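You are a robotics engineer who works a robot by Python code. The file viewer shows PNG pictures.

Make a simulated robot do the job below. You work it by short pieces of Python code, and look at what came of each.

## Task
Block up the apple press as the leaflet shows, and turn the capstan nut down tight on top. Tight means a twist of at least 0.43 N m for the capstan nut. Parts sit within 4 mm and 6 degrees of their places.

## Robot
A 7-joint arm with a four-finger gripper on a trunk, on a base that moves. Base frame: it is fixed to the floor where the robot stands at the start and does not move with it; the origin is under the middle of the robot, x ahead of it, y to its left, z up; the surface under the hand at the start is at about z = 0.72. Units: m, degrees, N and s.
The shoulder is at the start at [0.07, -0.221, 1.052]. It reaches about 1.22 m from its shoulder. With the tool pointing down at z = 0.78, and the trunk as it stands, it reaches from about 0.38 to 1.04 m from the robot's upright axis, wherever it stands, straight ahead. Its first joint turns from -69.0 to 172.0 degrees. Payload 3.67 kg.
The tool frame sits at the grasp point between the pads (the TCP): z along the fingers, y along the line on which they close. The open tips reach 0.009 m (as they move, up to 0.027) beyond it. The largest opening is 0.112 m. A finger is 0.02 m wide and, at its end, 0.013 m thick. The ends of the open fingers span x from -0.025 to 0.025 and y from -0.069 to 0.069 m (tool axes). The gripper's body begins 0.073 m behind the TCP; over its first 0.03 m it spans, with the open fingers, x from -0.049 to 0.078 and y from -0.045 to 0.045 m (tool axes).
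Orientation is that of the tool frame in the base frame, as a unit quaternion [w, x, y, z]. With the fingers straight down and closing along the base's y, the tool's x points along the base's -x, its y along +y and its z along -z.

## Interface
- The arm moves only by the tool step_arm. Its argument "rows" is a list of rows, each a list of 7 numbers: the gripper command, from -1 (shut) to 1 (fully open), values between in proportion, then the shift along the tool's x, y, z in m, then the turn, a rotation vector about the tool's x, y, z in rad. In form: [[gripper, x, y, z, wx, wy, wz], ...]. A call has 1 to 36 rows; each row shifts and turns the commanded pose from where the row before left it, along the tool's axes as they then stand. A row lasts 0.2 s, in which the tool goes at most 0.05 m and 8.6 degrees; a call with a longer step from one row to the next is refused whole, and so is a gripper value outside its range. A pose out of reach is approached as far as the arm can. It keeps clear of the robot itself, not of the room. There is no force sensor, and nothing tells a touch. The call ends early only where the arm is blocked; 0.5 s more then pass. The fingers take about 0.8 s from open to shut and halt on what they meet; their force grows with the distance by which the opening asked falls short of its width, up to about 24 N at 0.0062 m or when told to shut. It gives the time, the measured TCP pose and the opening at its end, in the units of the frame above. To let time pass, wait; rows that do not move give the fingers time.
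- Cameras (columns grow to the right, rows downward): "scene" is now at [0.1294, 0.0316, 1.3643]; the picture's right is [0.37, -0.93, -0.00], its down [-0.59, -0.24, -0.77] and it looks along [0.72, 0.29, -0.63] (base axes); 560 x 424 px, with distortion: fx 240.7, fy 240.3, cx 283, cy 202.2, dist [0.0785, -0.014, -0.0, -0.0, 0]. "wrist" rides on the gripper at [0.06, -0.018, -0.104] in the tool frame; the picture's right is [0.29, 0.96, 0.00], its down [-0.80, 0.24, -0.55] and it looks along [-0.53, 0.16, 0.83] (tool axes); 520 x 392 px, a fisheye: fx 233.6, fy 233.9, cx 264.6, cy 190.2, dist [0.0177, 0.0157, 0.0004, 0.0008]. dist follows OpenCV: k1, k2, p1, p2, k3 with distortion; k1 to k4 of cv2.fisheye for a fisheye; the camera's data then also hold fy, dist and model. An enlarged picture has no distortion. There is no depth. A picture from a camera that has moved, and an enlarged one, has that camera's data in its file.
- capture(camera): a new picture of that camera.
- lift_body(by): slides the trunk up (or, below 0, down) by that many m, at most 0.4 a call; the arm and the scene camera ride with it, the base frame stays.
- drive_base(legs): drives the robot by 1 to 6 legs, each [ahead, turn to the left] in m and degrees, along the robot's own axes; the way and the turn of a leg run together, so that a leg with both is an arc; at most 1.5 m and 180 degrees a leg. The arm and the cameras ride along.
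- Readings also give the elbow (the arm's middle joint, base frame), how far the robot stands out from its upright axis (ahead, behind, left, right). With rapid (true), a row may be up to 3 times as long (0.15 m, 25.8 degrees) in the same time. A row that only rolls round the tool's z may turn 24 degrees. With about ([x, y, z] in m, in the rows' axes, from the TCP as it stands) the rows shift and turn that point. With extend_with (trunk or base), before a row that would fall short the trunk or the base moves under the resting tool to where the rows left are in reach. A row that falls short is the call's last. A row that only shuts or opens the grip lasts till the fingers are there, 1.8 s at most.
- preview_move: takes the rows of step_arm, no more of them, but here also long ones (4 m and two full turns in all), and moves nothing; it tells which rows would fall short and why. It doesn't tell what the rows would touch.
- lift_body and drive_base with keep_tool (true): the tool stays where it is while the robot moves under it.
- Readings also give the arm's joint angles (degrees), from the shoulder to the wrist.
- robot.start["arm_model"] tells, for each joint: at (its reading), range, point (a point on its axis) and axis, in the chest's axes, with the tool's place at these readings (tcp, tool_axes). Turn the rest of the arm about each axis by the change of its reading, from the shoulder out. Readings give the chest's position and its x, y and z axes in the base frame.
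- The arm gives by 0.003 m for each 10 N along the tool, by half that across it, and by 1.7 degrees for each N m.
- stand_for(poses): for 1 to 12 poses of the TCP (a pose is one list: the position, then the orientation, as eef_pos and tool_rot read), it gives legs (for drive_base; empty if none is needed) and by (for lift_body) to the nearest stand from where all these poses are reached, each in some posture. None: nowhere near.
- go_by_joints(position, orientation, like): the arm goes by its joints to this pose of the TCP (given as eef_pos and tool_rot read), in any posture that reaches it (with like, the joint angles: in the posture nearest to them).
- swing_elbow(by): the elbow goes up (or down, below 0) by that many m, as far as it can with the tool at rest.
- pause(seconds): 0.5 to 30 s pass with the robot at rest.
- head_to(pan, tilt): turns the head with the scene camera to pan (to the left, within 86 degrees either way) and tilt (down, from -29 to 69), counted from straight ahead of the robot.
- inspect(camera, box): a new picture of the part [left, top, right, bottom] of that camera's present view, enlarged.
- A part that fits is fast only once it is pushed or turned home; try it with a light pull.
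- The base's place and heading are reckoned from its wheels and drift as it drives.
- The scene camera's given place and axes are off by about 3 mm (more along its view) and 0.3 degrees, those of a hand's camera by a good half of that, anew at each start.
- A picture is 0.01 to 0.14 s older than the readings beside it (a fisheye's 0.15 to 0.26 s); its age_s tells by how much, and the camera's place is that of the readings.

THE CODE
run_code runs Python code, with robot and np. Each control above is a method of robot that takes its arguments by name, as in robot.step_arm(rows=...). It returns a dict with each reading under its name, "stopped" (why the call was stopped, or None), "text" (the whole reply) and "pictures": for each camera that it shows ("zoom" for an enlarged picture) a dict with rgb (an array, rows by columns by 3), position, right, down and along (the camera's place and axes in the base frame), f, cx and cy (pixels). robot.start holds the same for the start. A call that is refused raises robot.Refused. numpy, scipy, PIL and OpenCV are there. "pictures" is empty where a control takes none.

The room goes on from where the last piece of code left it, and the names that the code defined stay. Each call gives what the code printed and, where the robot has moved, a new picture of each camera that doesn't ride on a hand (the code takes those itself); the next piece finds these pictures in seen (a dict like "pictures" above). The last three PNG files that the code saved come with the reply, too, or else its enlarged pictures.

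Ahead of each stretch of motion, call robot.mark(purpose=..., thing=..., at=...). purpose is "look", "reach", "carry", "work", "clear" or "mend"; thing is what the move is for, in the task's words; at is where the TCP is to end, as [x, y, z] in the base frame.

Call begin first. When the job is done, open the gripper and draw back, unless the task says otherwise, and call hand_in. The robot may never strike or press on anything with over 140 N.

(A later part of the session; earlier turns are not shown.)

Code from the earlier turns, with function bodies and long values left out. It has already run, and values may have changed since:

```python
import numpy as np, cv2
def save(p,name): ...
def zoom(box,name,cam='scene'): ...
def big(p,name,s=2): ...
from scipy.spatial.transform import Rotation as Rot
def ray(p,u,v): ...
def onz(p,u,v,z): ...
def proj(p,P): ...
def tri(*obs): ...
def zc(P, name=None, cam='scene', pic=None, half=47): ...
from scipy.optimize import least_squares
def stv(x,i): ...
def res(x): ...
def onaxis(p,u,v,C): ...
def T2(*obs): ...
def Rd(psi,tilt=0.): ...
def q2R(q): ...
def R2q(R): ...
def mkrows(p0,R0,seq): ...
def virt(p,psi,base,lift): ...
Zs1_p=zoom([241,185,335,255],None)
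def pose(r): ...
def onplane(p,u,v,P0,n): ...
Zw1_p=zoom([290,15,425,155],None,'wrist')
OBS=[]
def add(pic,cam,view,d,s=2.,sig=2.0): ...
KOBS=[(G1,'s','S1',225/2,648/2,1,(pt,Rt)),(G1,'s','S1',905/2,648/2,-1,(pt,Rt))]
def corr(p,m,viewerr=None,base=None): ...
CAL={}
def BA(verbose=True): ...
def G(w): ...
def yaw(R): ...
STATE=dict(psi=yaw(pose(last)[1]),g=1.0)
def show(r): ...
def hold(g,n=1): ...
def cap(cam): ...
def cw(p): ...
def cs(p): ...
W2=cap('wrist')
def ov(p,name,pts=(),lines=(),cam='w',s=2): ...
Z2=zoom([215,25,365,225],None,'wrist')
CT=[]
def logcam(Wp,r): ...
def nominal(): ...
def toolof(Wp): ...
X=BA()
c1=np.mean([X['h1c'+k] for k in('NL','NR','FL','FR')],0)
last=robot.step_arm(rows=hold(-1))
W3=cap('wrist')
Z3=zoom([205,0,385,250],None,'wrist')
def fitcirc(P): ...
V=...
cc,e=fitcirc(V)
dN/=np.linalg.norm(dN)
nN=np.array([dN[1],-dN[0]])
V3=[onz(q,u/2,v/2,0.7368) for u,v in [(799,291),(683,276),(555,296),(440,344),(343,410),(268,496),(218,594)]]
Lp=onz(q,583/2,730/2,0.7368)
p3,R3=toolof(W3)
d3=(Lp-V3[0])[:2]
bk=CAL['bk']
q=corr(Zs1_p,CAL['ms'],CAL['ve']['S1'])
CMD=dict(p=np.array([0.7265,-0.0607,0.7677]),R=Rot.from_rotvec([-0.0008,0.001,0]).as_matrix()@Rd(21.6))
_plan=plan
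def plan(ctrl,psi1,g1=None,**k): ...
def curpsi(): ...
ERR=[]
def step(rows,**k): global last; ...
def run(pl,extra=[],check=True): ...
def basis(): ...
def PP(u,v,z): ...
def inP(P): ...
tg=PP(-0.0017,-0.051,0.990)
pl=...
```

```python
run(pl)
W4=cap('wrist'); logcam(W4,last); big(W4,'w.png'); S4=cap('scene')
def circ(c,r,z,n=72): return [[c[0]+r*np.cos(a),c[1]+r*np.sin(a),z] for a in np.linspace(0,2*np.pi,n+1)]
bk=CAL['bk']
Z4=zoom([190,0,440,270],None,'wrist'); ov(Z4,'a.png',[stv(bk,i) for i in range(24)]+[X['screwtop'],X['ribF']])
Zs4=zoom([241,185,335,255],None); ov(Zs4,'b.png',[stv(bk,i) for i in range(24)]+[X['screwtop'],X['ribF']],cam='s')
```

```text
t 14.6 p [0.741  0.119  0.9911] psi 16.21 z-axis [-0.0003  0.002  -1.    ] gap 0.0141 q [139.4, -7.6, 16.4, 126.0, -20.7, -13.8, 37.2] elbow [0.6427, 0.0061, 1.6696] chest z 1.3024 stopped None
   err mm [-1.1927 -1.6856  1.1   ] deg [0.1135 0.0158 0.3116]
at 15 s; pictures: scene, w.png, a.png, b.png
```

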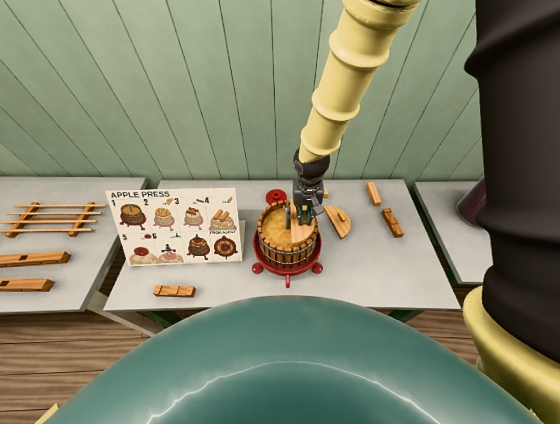

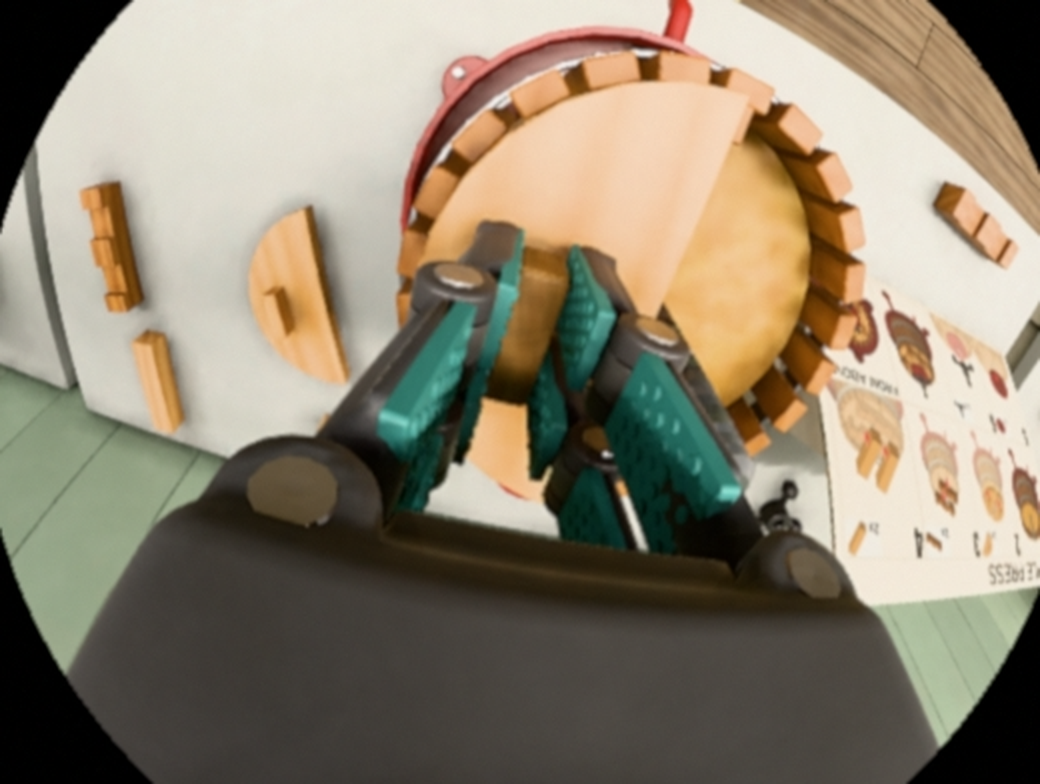

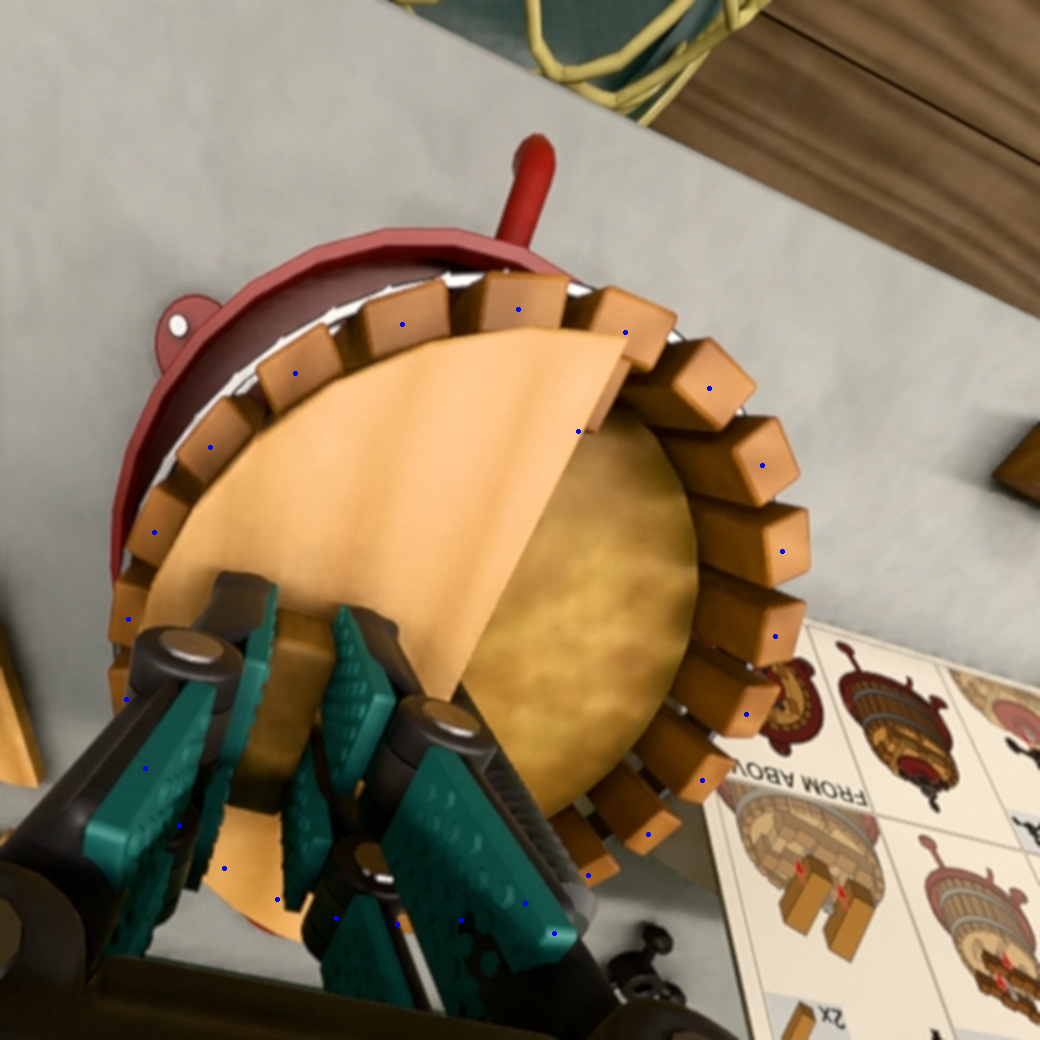

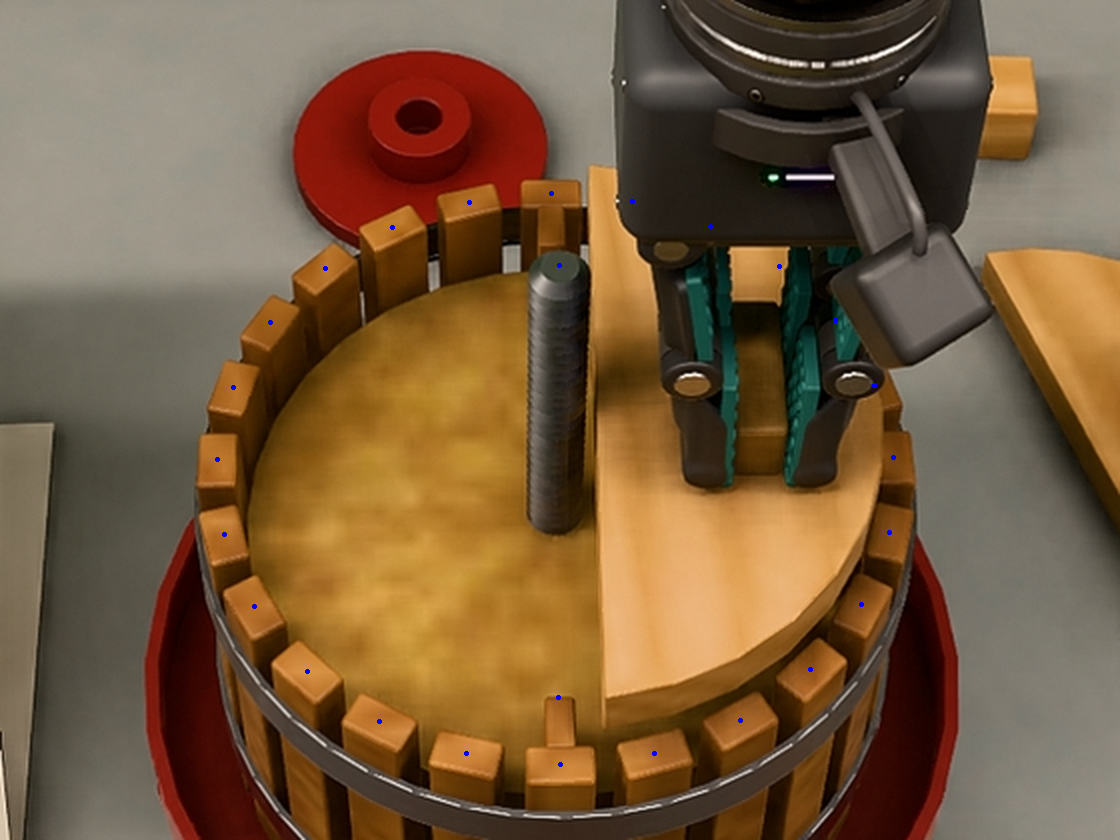

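```python
add(Z4,'w','W4',{('st',23):(714,384.5),('st',22):(766.8,461.5),('st',21):(787.5,546.8),('st',20):(781,633),('st',0):(629,327),('st',19):(751,710),('st',18):(707,776),'boltR':(178,325),'b1N':(628,337)},sig=2.5)
add(Zs4,'s','S4',{('st',0):(561,764),('st',23):(466,754),('st',22):(379,723),('st',21):(306,672),('st',18):(217,460),('st',15):(325,269),('st',12):(551,193),('st',2):(740,720),('st',4):(862,607),'screwtop':(560,267),'plate':(419,116),'b1N':(605,697)})
KOBS+=[]
X=BA()
print('b1N',inP(X['b1N']))
qs=corr(Zs4,CAL['ms'],CAL['ve']['S4']); qw=corr(Z4,CAL['mw'],CAL['ve']['W4'])
zt=X['b1N'][2]
print('F',inP(onz(qs,589/2,166/2,zt)),'Nb',inP(onaxis(qs,604/2,727/2,X['b1N'][:2])))
Vv=[inP(onz(qw,u/2,v/2,zt)) for u,v in [(628,337),(528,327),(432,342),(340,376),(260,432),(193,503),(152,582),(452,696)]]
for a in Vv: print(a,np.hypot(a[0],a[1]))
print('tool',inP(toolof(W4)[0]),inP(pose(last)[0]),inP(CMD['p']))
ZN=zoom([355,220,425,290],None,'wrist'); big(ZN,'a.png')
print('nut',onz(cw(W4),782/2,522/2,0.745),inP(onz(cw(W4),782/2,522/2,0.745)))
```

```text
mw [ 0.0016  0.0004  0.0021 -0.0007  0.0017  0.0005] sd [0.0003 0.0004 0.0009 0.0012 0.0016 0.0015]
ms [-0.0022 -0.0011 -0.0051  0.0026 -0.0057 -0.0018] sd [0.0012 0.0011 0.0013 0.0013 0.0016 0.0015]
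base [ 0.0013  0.0001  0.0001 -0.0023]
basket [0.729  0.1702 0.9328 0.0934 0.2842] 16.28589016763144 sd [0.0006 0.0005 0.001  0.0002 0.0019]
g [0. 0. 0.] rms 0.4520201198905222
S0 [ 0.0001 -0.0001 -0.0001  0.0003  0.0001 -0.    ]
S1 [-0.0001  0.0001  0.0002 -0.0002 -0.0001  0.0002]
S4 [ 0.      0.     -0.     -0.0001 -0.      0.    ]
W0 [-0.0001  0.0001  0.0002  0.0006  0.0002 -0.0001]
W1 [-0.0005 -0.0002 -0.0001 -0.0006 -0.0001  0.0007]
W2 [ 0.0001  0.0003 -0.0001  0.0002  0.     -0.0001]
W4 [ 0.0005 -0.0001  0.     -0.     -0.0003 -0.0003]
big ('S0', ('st', 0), array([-0.3571,  2.5231]))
b1N [-0.0873 -0.0107  0.958 ]
F [ 0.0837 -0.0106  0.958 ] Nb [-0.0873 -0.0111  0.9418]
[-0.0872 -0.0104  0.958 ] 0.08783737914514045
[-0.0833 -0.0287  0.958 ] 0.08806598603549073
[-0.0763 -0.0445  0.958 ] 0.08827153156974643
[-0.0666 -0.0589  0.958 ] 0.0888758581487271
[-0.0535 -0.0708  0.958 ] 0.08880084902067896
[-0.0373 -0.0808  0.958 ] 0.08898578914111525
[-0.0189 -0.0862  0.958 ] 0.08826774963375314
[-0.0124 -0.0098  0.958 ] 0.015858911366199355
tool [-0.0033 -0.0524  0.9907] [-0.0028 -0.0525  0.9911] [-0.0012 -0.0513  0.99  ]
nut [0.89   0.6207 0.745 ] [0.2809 0.3872 0.745 ]
at 15 s; pictures: a.png
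```

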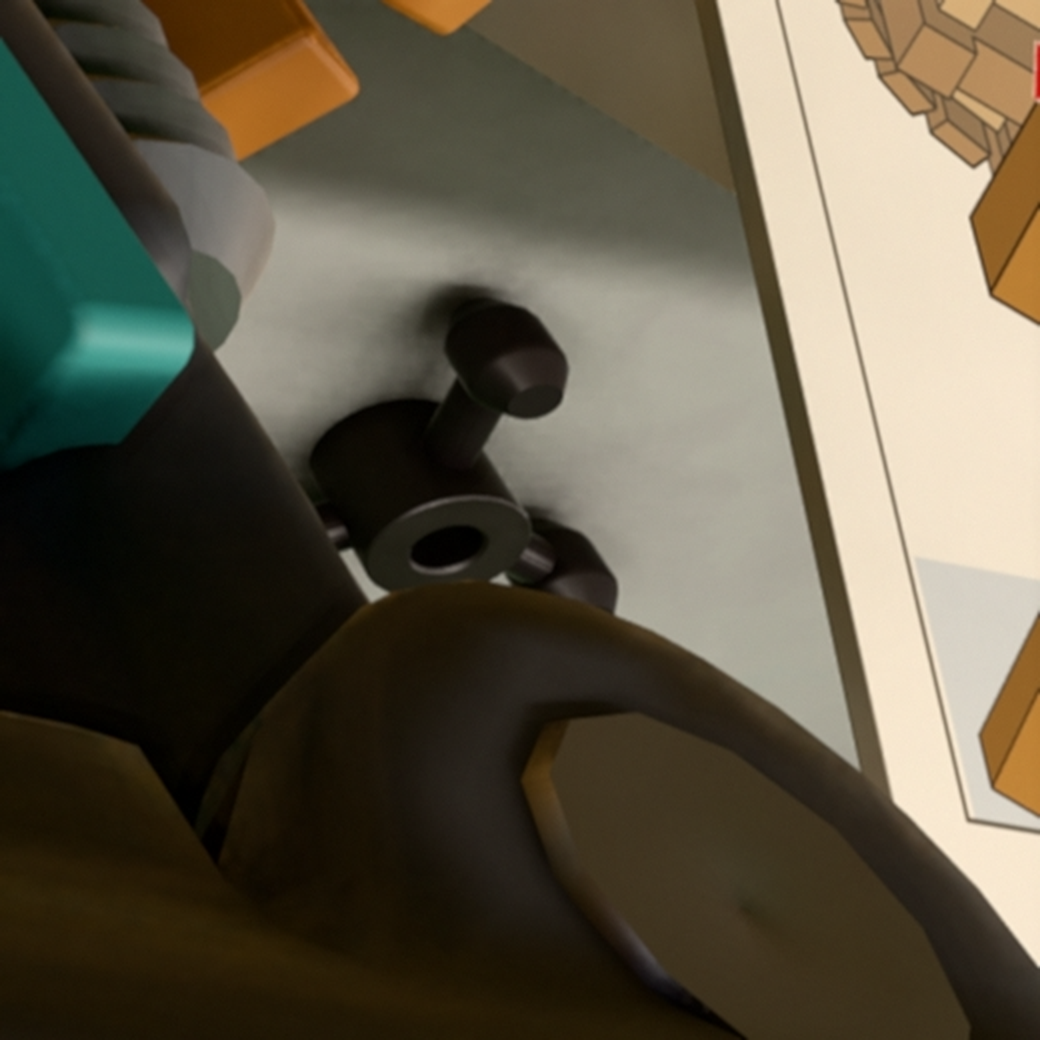

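```python
c=inP(CMD['p'])
pl=plan([PP(c[0]+0.0008,c[1]+0.0005,0.986),PP(c[0]+0.0008,c[1]+0.0005,0.973)],15.95,vmax=0.008)
run(pl)
print(inP(pose(last)[0]))
W5=cap('wrist'); logcam(W5,last)
Z5=zoom([190,0,440,270],None,'wrist'); ov(Z5,'a.png',[stv(CAL['bk'],i) for i in range(24)])
Zs5=zoom([241,185,335,255],None); big(Zs5,'b.png')
```

```text
t 15.5 p [0.7427 0.1204 0.974 ] psi 16.21 z-axis [-0.0003  0.002  -1.    ] gap 0.0141 q [137.5, -8.5, 15.8, 125.4, -20.7, -12.4, 37.2] elbow [0.6513, 0.0159, 1.6554] chest z 1.3009 stopped None
   err mm [-0.1204 -0.9899  1.    ] deg [0.1135 0.0159 0.2616]
[-0.0008 -0.0517  0.974 ]
at 15 s; pictures: scene, a.png, b.png
```

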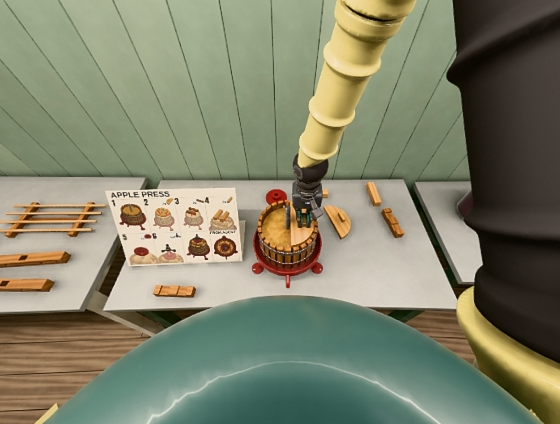

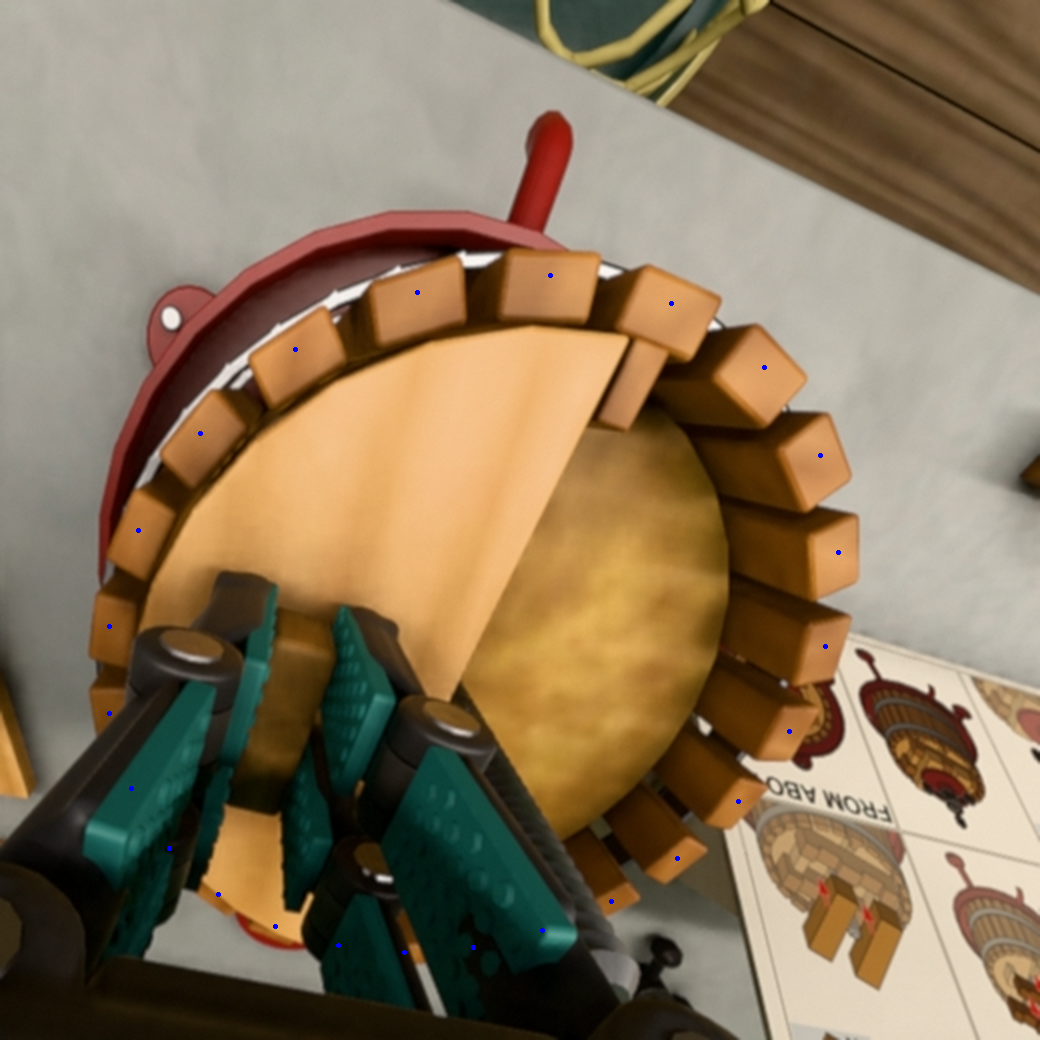

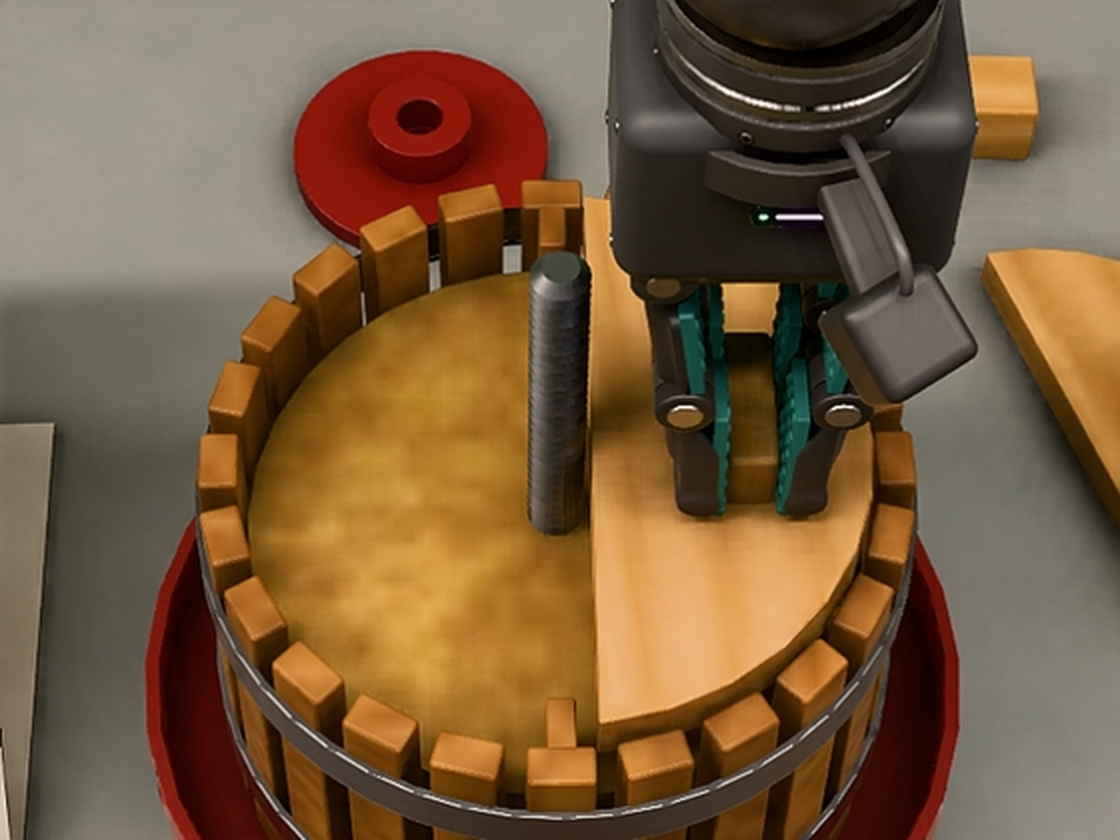

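```python
c=inP(CMD['p'])
run(plan([PP(c[0],c[1],0.953)],15.95,vmax=0.011))
print(inP(pose(last)[0]))
Zs6=zoom([241,185,335,255],None); big(Zs6,'b.png')
W6=cap('wrist'); logcam(W6,last)
Z6=zoom([190,0,440,270],None,'wrist'); ov(Z6,'a.png',[stv(CAL['bk'],i) for i in range(24)])
```

```text
t 16.4 p [0.7401 0.1212 0.9541] psi 16.21 z-axis [-0.0003  0.002  -1.    ] gap 0.0141 q [135.4, -9.8, 15.0, 124.8, -20.5, -10.4, 37.3] elbow [0.6603, 0.0308, 1.6384] chest z 1.3009 stopped None
   err mm [-2.7204 -0.1899  1.1   ] deg [0.1135 0.0159 0.2616]
[-0.0031 -0.0502  0.9541]
at 16 s; pictures: scene, b.png, a.png
```

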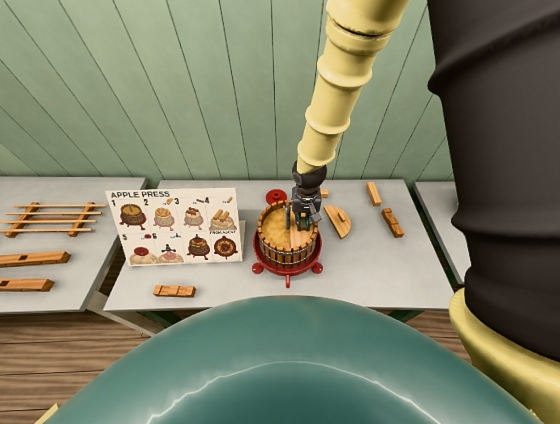

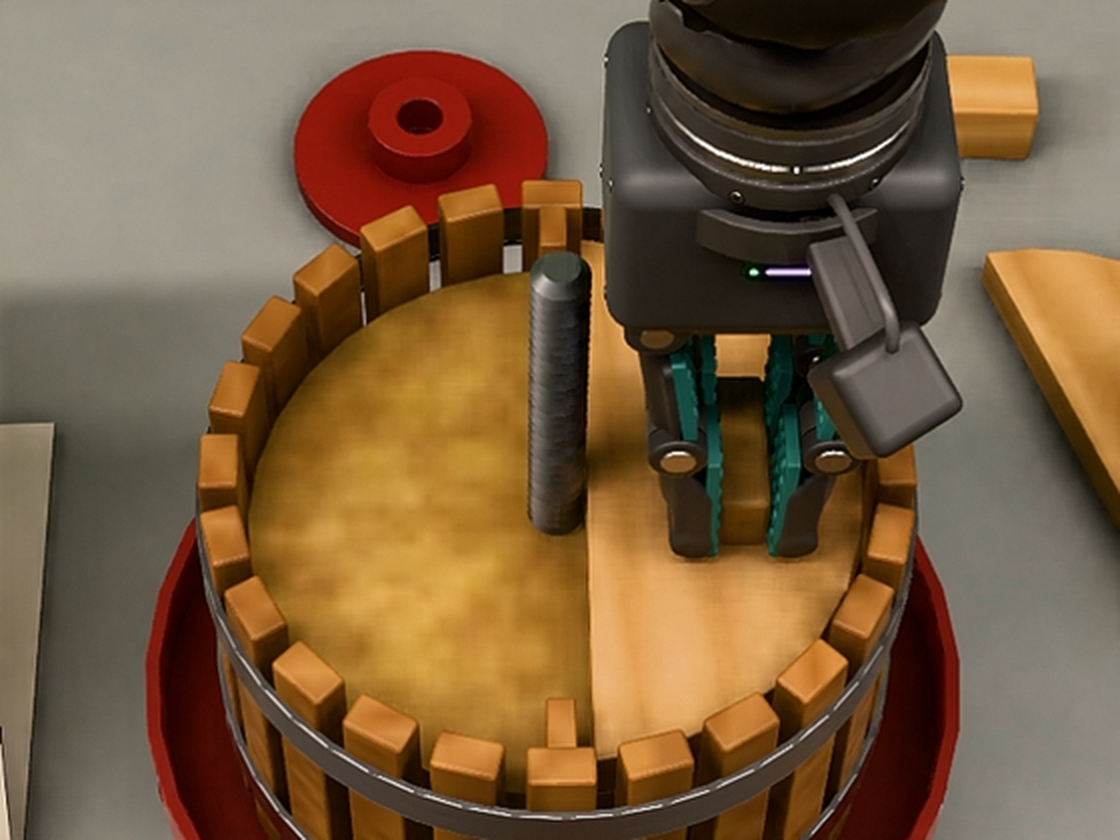

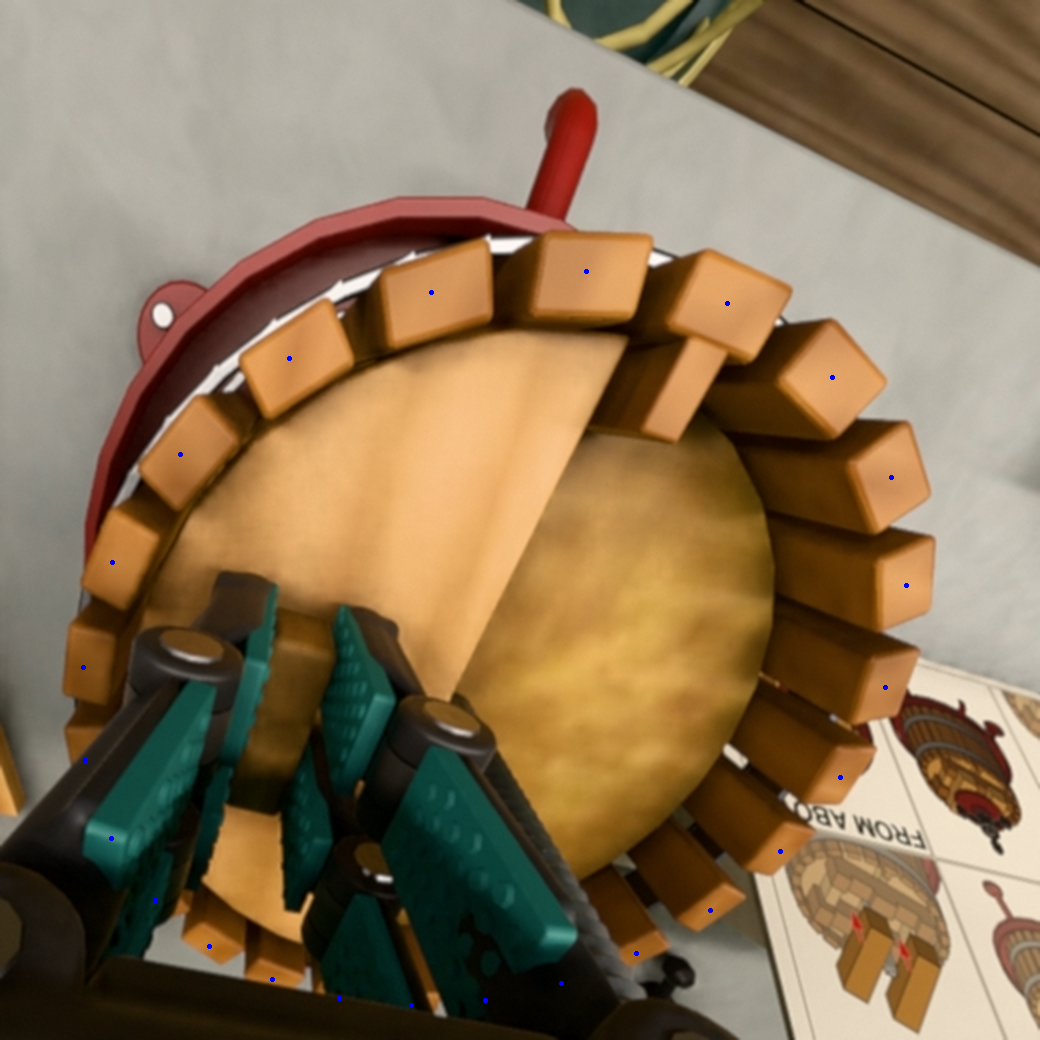

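```python
add(Z5,'w','W5',{('st',0):(667.5,313.5),('st',1):(549,286.5),('st',2):(419,303),('st',3):(298,357),('st',23):(761,376),('st',22):(816,463),('st',21):(835.5,556.5),'boltR':(171,318)},sig=2.5)
add(Z6,'w','W6',{('st',0):(729.5,307),('st',1):(592,276),('st',2):(439,294),('st',3):(298,360),('st',4):(190,453),('st',23):(833,380),('st',22):(891,478),('st',21):(906,583),('st',11):(211,936),('st',12):(275,970),'boltR':(162,315)},sig=3)
OBS=[o for o in OBS if not(o[2]=='W6' and o[3] in [('st',11),('st',12)])]
X=BA()
c2=np.mean([X['h2c'+k] for k in('NL','NR','FL','FR')],0); d=X['h2F']-X['h2N']; a2=np.degrees(np.arctan2(d[1],d[0])); print(c2,a2)
robot.mark(purpose='clear',thing='first half-board',at=[CMD['p'][0],CMD['p'][1],1.0])
step(hold(G(0.026)))
Zs7=zoom([241,185,335,255],None); big(Zs7,'b.png')
robot.mark(purpose='reach',thing='second half-board',at=[c2[0],c2[1],0.7675])
p=CMD['p']
pl=plan([[p[0],p[1],1.015],[0.5*(p[0]+c2[0]),0.5*(p[1]+c2[1]),1.015],[c2[0],c2[1],0.96],[c2[0],c2[1],0.815]],a2,G(0.04),rot=(0.2,0.8),gr=(0.3,0.7),endv=0.3)
for P,R,g in pl['seq']: print(inP(P),round(yaw(R),1))
```

```text
mw [ 0.0015  0.0004  0.0019 -0.0007  0.0021  0.0009] sd [0.0003 0.0004 0.0009 0.0012 0.0014 0.0014]
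ms [-0.003  -0.0009 -0.0061  0.0028 -0.0057 -0.0015] sd [0.0011 0.0011 0.0013 0.0013 0.0016 0.0015]
base [ 0.001   0.0001 -0.     -0.0024]
basket [0.7291 0.1711 0.932  0.0936 0.2839] 16.264896884485196 sd [0.0005 0.0004 0.001  0.0002 0.0018]
g [ 0.      0.0001 -0.    ] rms 0.4678531242574536
S0 [ 0.0001 -0.     -0.0002  0.0003  0.0002  0.0001]
S1 [-0.0001  0.0001  0.0002 -0.0001 -0.0002  0.0001]
S4 [ 0.      0.     -0.     -0.0001 -0.0001 -0.    ]
W0 [-0.0001  0.      0.0001  0.0004  0.0002 -0.0001]
W1 [-0.0003 -0.     -0.0002 -0.0004 -0.0003  0.0005]
W2 [-0.      0.0004 -0.0003  0.0001  0.0001 -0.0001]
W4 [ 0.0007  0.0001 -0.      0.0001 -0.0003 -0.0004]
W5 [-0.0007 -0.0003  0.0001 -0.0002  0.0004  0.0001]
W6 [ 0.0004 -0.0003  0.0002 -0.     -0.0002  0.0001]
big ('S0', ('st', 0), array([-0.4278,  2.5073]))
[ 0.9408 -0.0119  0.7568] 34.452473984346724
t 17.0 p [0.7399 0.1208 0.9541] psi 16.21 z-axis [-0.0003  0.002  -1.    ] gap 0.0256 q [135.4, -9.7, 15.0, 124.8, -20.6, -10.4, 37.3] elbow [0.6603, 0.0308, 1.6384] chest z 1.3009 stopped None
   err mm [-2.9204 -0.5899  1.1   ] deg [0.1135 0.0159 0.2616]
[ 0.001  -0.0536  0.9767] 15.9
[ 0.0179 -0.0739  1.0094] 15.9
[ 0.0453 -0.1068  1.0147] 18.1
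[ 0.0729 -0.14    1.0091] 21.3
[ 0.0996 -0.172   0.9968] 24.6
[ 0.1242 -0.2016  0.9769] 27.8
[ 0.1398 -0.2203  0.9412] 31.0
[ 0.1476 -0.2297  0.8995] 34.3
[ 0.1511 -0.2339  0.8563] 34.5
[ 0.1519 -0.2348  0.8281] 34.5
[ 0.152  -0.2349  0.815 ] 34.5
at 17 s; pictures: scene, b.png
```

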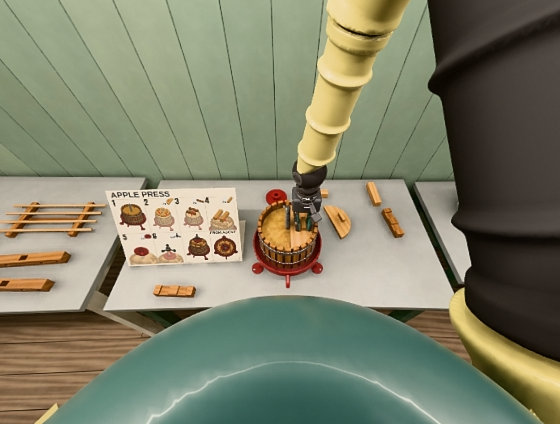

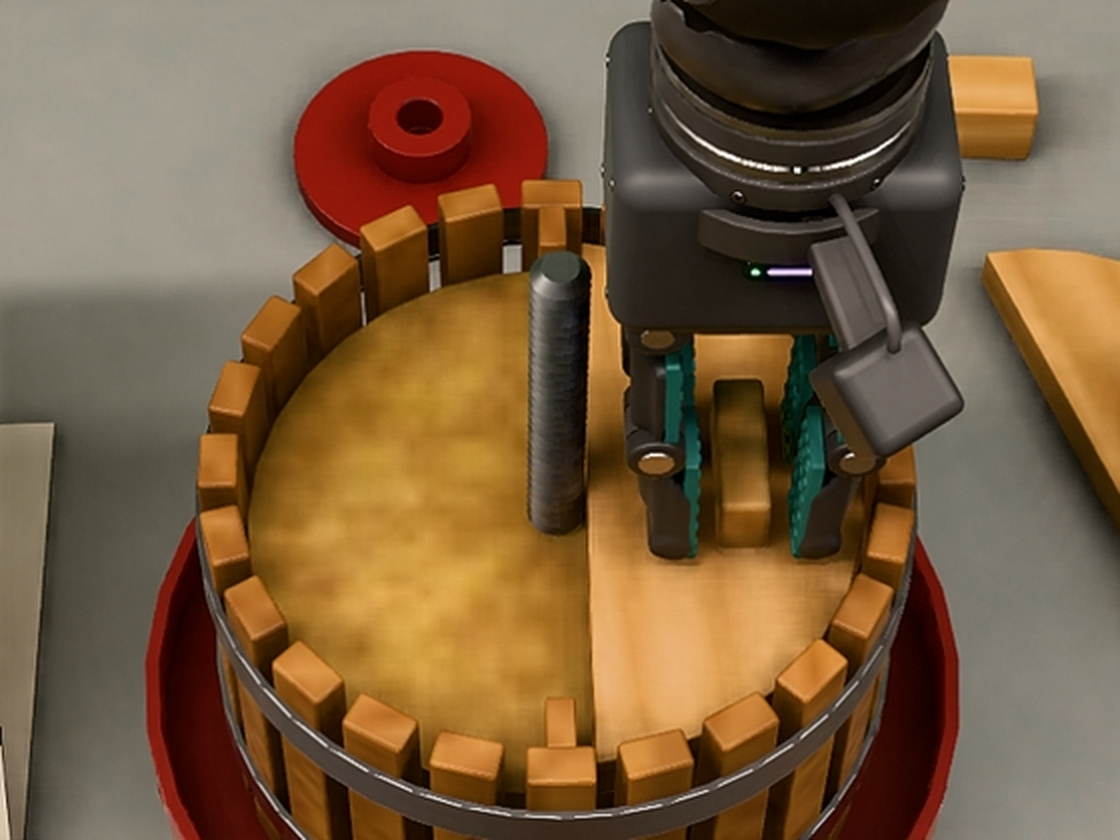

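```python
pl=plan([[p[0],p[1],0.98],[p[0],p[1],1.02],[0.5*(p[0]+c2[0]),0.5*(p[1]+c2[1]),1.015],[c2[0],c2[1],0.96],[c2[0],c2[1],0.815]],a2,G(0.04),rot=(0.2,0.8),gr=(0.3,0.7),endv=0.3)
run(pl)
W8=cap('wrist'); logcam(W8,last)
Z8=zoom([215,25,365,225],None,'wrist'); ov(Z8,'a.png',[X[k] for k in X if k.startswith('h2')])
Zs8=zoom([241,185,335,255],None); big(Zs8,'b.png')
```

```text
t 19.7 p [ 0.9366 -0.0098  0.8193] psi 34.66 z-axis [ 0.0038  0.0012 -1.    ] gap 0.0393 q [115.5, 10.4, 7.5, 101.5, -39.4, -17.6, 13.0] elbow [0.7994, -0.1237, 1.4887] chest z 1.3009 stopped None
   err mm [-4.1668  2.0793  4.3   ] deg [ 0.0678 -0.2188  0.2077]
at 20 s; pictures: scene, a.png, b.png
```

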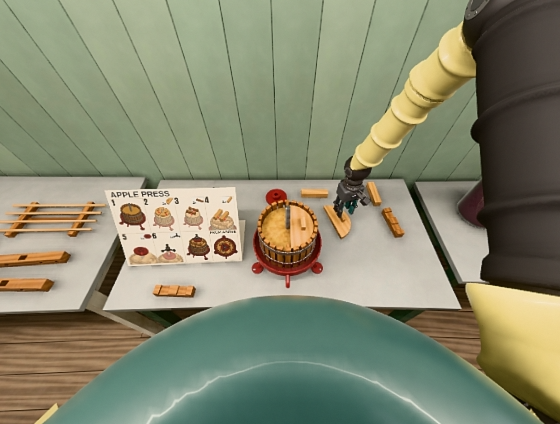

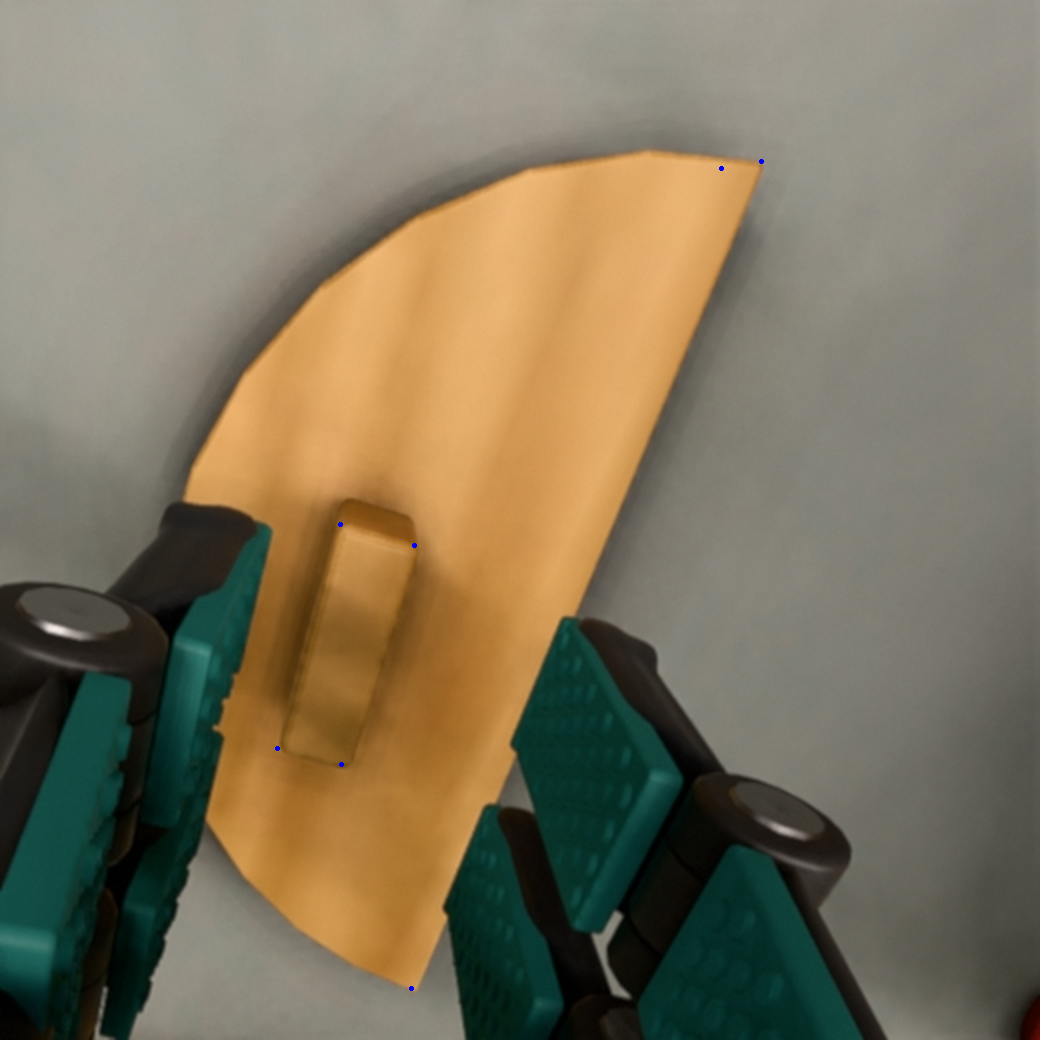

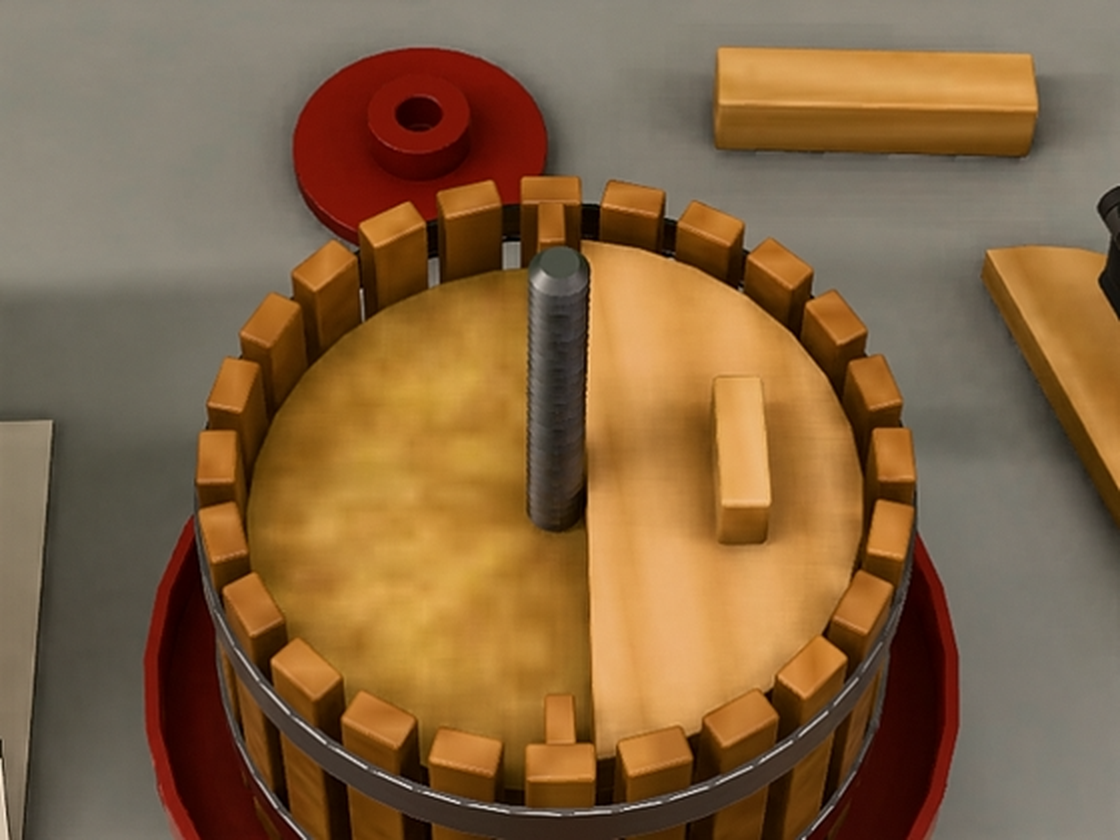

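```python
print(toolof(W8)[0],pose(last)[0],CMD['p'])
for Wx in (W2,W3,W4,W5,W6,W8): print(toolof(Wx)[0])
print([c[0] for c in CT])
add(Z8,'w','W8',{'h2N':(763,165),'h2F':(416,990),'h2cNL':(418,548),'h2cNR':(341,525),'h2cFL':(350,769),'h2cFR':(281,750)},sig=2.5)
X=BA(False); print(CAL['ve']['W8'])
c2=np.mean([X['h2c'+k] for k in('NL','NR','FL','FR')],0); d=X['h2F']-X['h2N']; a2=np.degrees(np.arctan2(d[1],d[0])); print(c2,a2)
```

```text
[ 0.9367 -0.0096  0.8194] [ 0.9366 -0.0098  0.8193] [ 0.9408 -0.0119  0.815 ]
[ 0.7315 -0.0621  0.8191]
[ 0.7261 -0.0617  0.7687]
[0.7404 0.119  0.9907]
[0.7426 0.1215 0.9742]
[0.7401 0.1215 0.9537]
[ 0.9367 -0.0096  0.8194]
[array([ 0.0592, -0.0184, -0.103 ]), array([ 0.0593, -0.0183, -0.1028]), array([ 0.0595, -0.0191, -0.1038]), array([ 0.0608, -0.0195, -0.1054]), array([ 0.0603, -0.0185, -0.1033]), array([ 0.0595, -0.0176, -0.1038]), array([ 0.0596, -0.0181, -0.1033]), array([ 0.0598, -0.0184, -0.1035])]
[ 0.0001 -0.0002 -0.     -0.0002 -0.     -0.0001]
[ 0.9402 -0.0117  0.7576] 34.58237434417138
at 20 s; pictures: none, as the robot has not moved
```

```python
def actual(): return pose(last)[0]
e=actual()-CMD['p']
t=np.array([c2[0],c2[1],0.7685])-0.75*e
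run(plan([[t[0],t[1],0.795],t],34.45,G(0.03),vmax=0.022))
print(actual()-c2)
step(hold(-1))
W9=cap('wrist'); logcam(W9,last)
Z9=zoom([205,0,385,250],None,'wrist'); ov(Z9,'a.png',[X[k] for k in X if k.startswith('h2')])
```

```text
t 20.9 p [ 0.941  -0.0124  0.7658] psi 34.55 z-axis [ 0.0038  0.0012 -1.    ] gap 0.0294 q [110.0, 9.7, 7.1, 97.5, -39.3, -15.6, 12.6] elbow [0.8158, -0.1133, 1.4413] chest z 1.3009 stopped None
   err mm [-2.3705  0.8279  0.525 ] deg [ 0.0679 -0.2189  0.1008]
[ 0.0008 -0.0007  0.0082]
t 21.6 p [ 0.9412 -0.0121  0.7655] psi 34.55 z-axis [ 0.0038  0.0012 -1.    ] gap 0.0142 q [109.9, 9.7, 7.1, 97.4, -39.3, -15.6, 12.6] elbow [0.8131, -0.1145, 1.4415] chest z 1.3009 stopped None
   err mm [-2.1705  1.1279  0.225 ] deg [ 0.0679 -0.2189  0.1008]
at 22 s; pictures: scene, a.png
```

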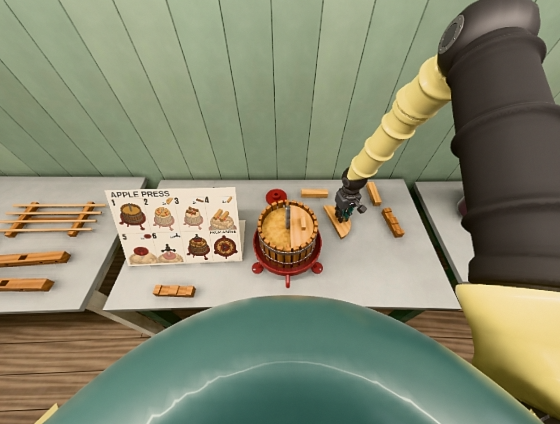

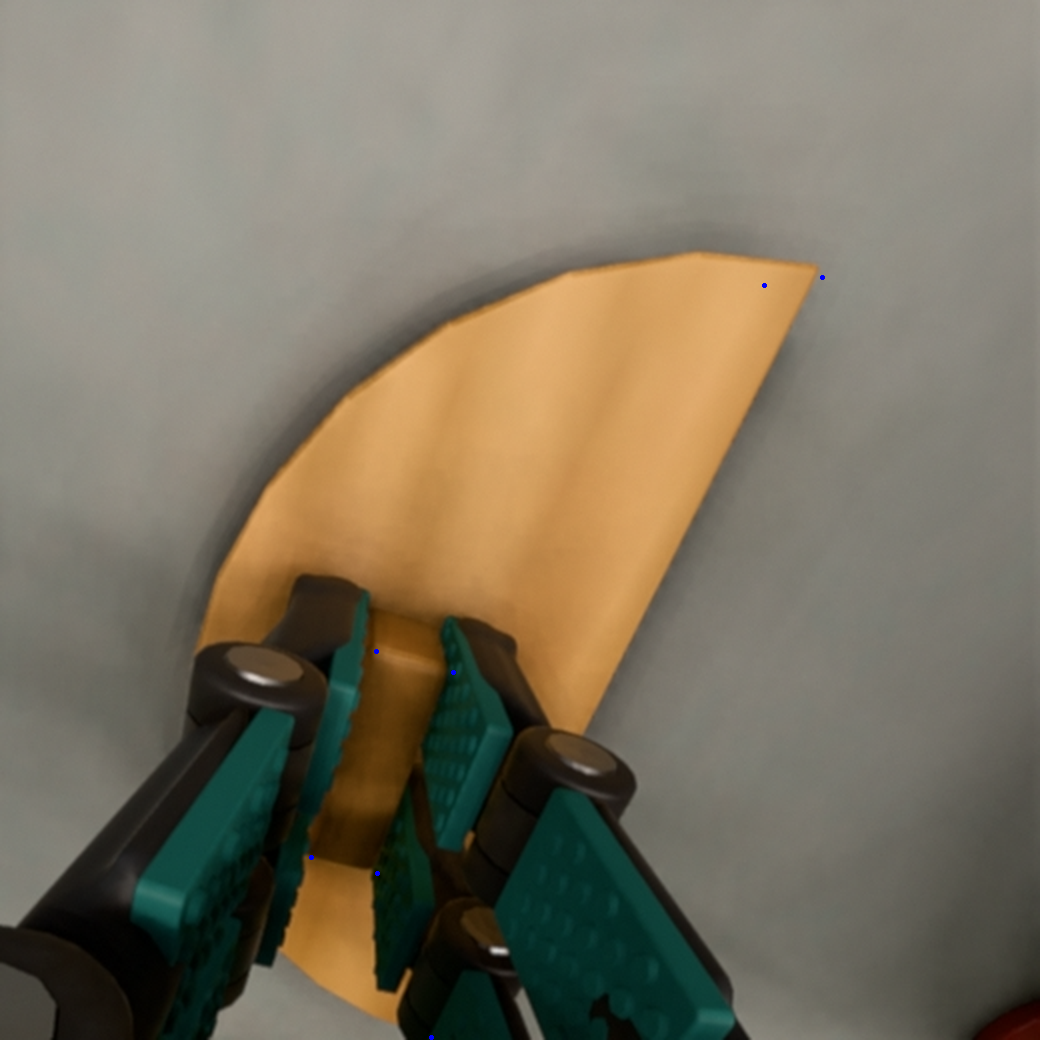

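```python
CMD['p']=CMD['p']+np.array([-0.0022,0.0008,0.0004]); CMD['R']=Rot.from_rotvec(np.radians([0.06,-0.07,0.15])).as_matrix()@CMD['R']
def intool(Z,uvs,zt):
    p_,R_=toolof(Z); q=cw(Z)
    return np.array([R_.T@(onplane(q,u/2,v/2,p_+R_[:,2]*zt,R_[:,2])-p_) for u,v in uvs])
for Z,uvs,ch,zt in [(Z3,[(799,291),(683,276),(555,296),(440,344),(343,410),(268,496),(218,594)],(583,730),0.032),(Z9,[(818,266),(699,252),(569,272),(447,323),(345,399),(266,490),(216,583)],(587,732),0.0291)]:
    T=intool(Z,uvs+[ch],zt); d=T[0]-T[-1]; d/=np.linalg.norm(d); n=np.array([-d[1],d[0],0])
    print(T[0],'centre',T[0]-d*0.0857+n*0.009,'ang',np.degrees(np.arctan2(d[1],d[0])), least_squares(lambda x:np.linalg.norm(T[:-1,:2]-x,axis=1)-0.0863,[0,0.05]).x)
print(toolof(W9)[0])
p=CMD['p']
pl=plan([[p[0],p[1],0.90],[p[0],p[1],1.09],PP(0.07,-0.07,1.11),PP(0,0.065,1.11),PP(0,0.0535,1.04),PP(0,0.0525,0.99)],196.2,rot=(0.03,0.85),endv=0.25,wmax=8.5)
for P,R,g in pl['seq']: print(inP(P),round(yaw(R),1))
print(robot.preview_move(rows=pl['rows'])['text'])
```

```text
[0.0842 0.042  0.032 ] centre [-0.0014  0.0519  0.032 ] ang -0.619817519434533 [-0.0013  0.0511]
[0.0869 0.0416 0.0291] centre [0.0013 0.0516 0.0291] ang -0.6437615470518535 [0.0014 0.0512]
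[ 0.9415 -0.0126  0.7657]
[ 0.1523 -0.2356  0.7895] 35.1
[ 0.1523 -0.2356  0.8202] 43.4
[ 0.1523 -0.2356  0.851 ] 51.7
[ 0.1523 -0.2356  0.8817] 60.0
[ 0.1523 -0.2356  0.9125] 68.3
[ 0.1523 -0.2356  0.9432] 76.6
[ 0.1523 -0.2356  0.974 ] 84.9
[ 0.1522 -0.2354  1.0047] 93.2
[ 0.15   -0.2311  1.035 ] 101.5
[ 0.1442 -0.2193  1.0626] 109.8
[ 0.1342 -0.1993  1.0835] 118.1
[ 0.1217 -0.1741  1.0956] 126.4
[ 0.1082 -0.147   1.1007] 134.7
[ 0.0946 -0.1196  1.1037] 143.0
[ 0.0808 -0.0922  1.1061] 151.3
[ 0.067  -0.0648  1.1081] 159.6
[ 0.053  -0.0375  1.1094] 167.9
[ 0.039  -0.0101  1.11  ] 176.2
[0.0248 0.0171 1.1091] -175.5
[0.0105 0.0435 1.1029] -167.2
[0.     0.0589 1.0728] -163.8
[-0.      0.0541  1.0281] -163.8
[-0.      0.0528  1.0012] -163.8
[0.     0.0525 0.99  ] -163.8
every row is in reach
at 22 s; pictures: scene
```

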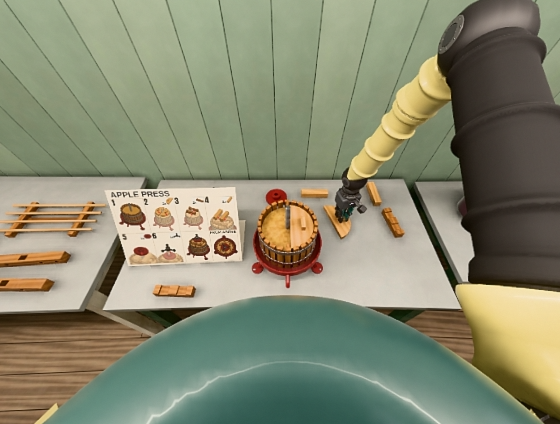

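```python
robot.mark(purpose='carry',thing='second half-board',at=list(PP(-0.0013,0.0517,0.951)))
pl=plan([[p[0],p[1],0.86],[p[0],p[1],1.07],PP(0.07,-0.07,1.11),PP(0,0.068,1.115),PP(-0.0013,0.055,1.04),PP(-0.0013,0.0522,0.988)],196.1,rot=(0.04,0.82),endv=0.2,wmax=8.5)
run(pl)
W10=cap('wrist'); logcam(W10,last)
Z10=zoom([190,0,440,270],None,'wrist'); ov(Z10,'a.png',[stv(CAL['bk'],i) for i in range(24)])
Zs10=zoom([241,185,335,255],None); big(Zs10,'b.png'); big(W10,'w.png')
print(inP(actual()),inP(toolof(W10)[0]))
```

```text
t 27.2 p [0.7155 0.2178 0.9888] psi -163.90 z-axis [-0.0003  0.002  -1.    ] gap 0.0142 q [122.2, 10.8, 44.0, 120.2, -74.8, -43.0, -90.7] elbow [0.768, -0.1146, 1.5545] chest z 1.3016 stopped None
   err mm [ 2.5151 -2.9493  0.8   ] deg [ 0.1135  0.016  -0.0019]
[0.0003 0.0487 0.9888] [0.0007 0.0494 0.989 ]
at 27 s; pictures: scene, a.png, b.png, w.png
```

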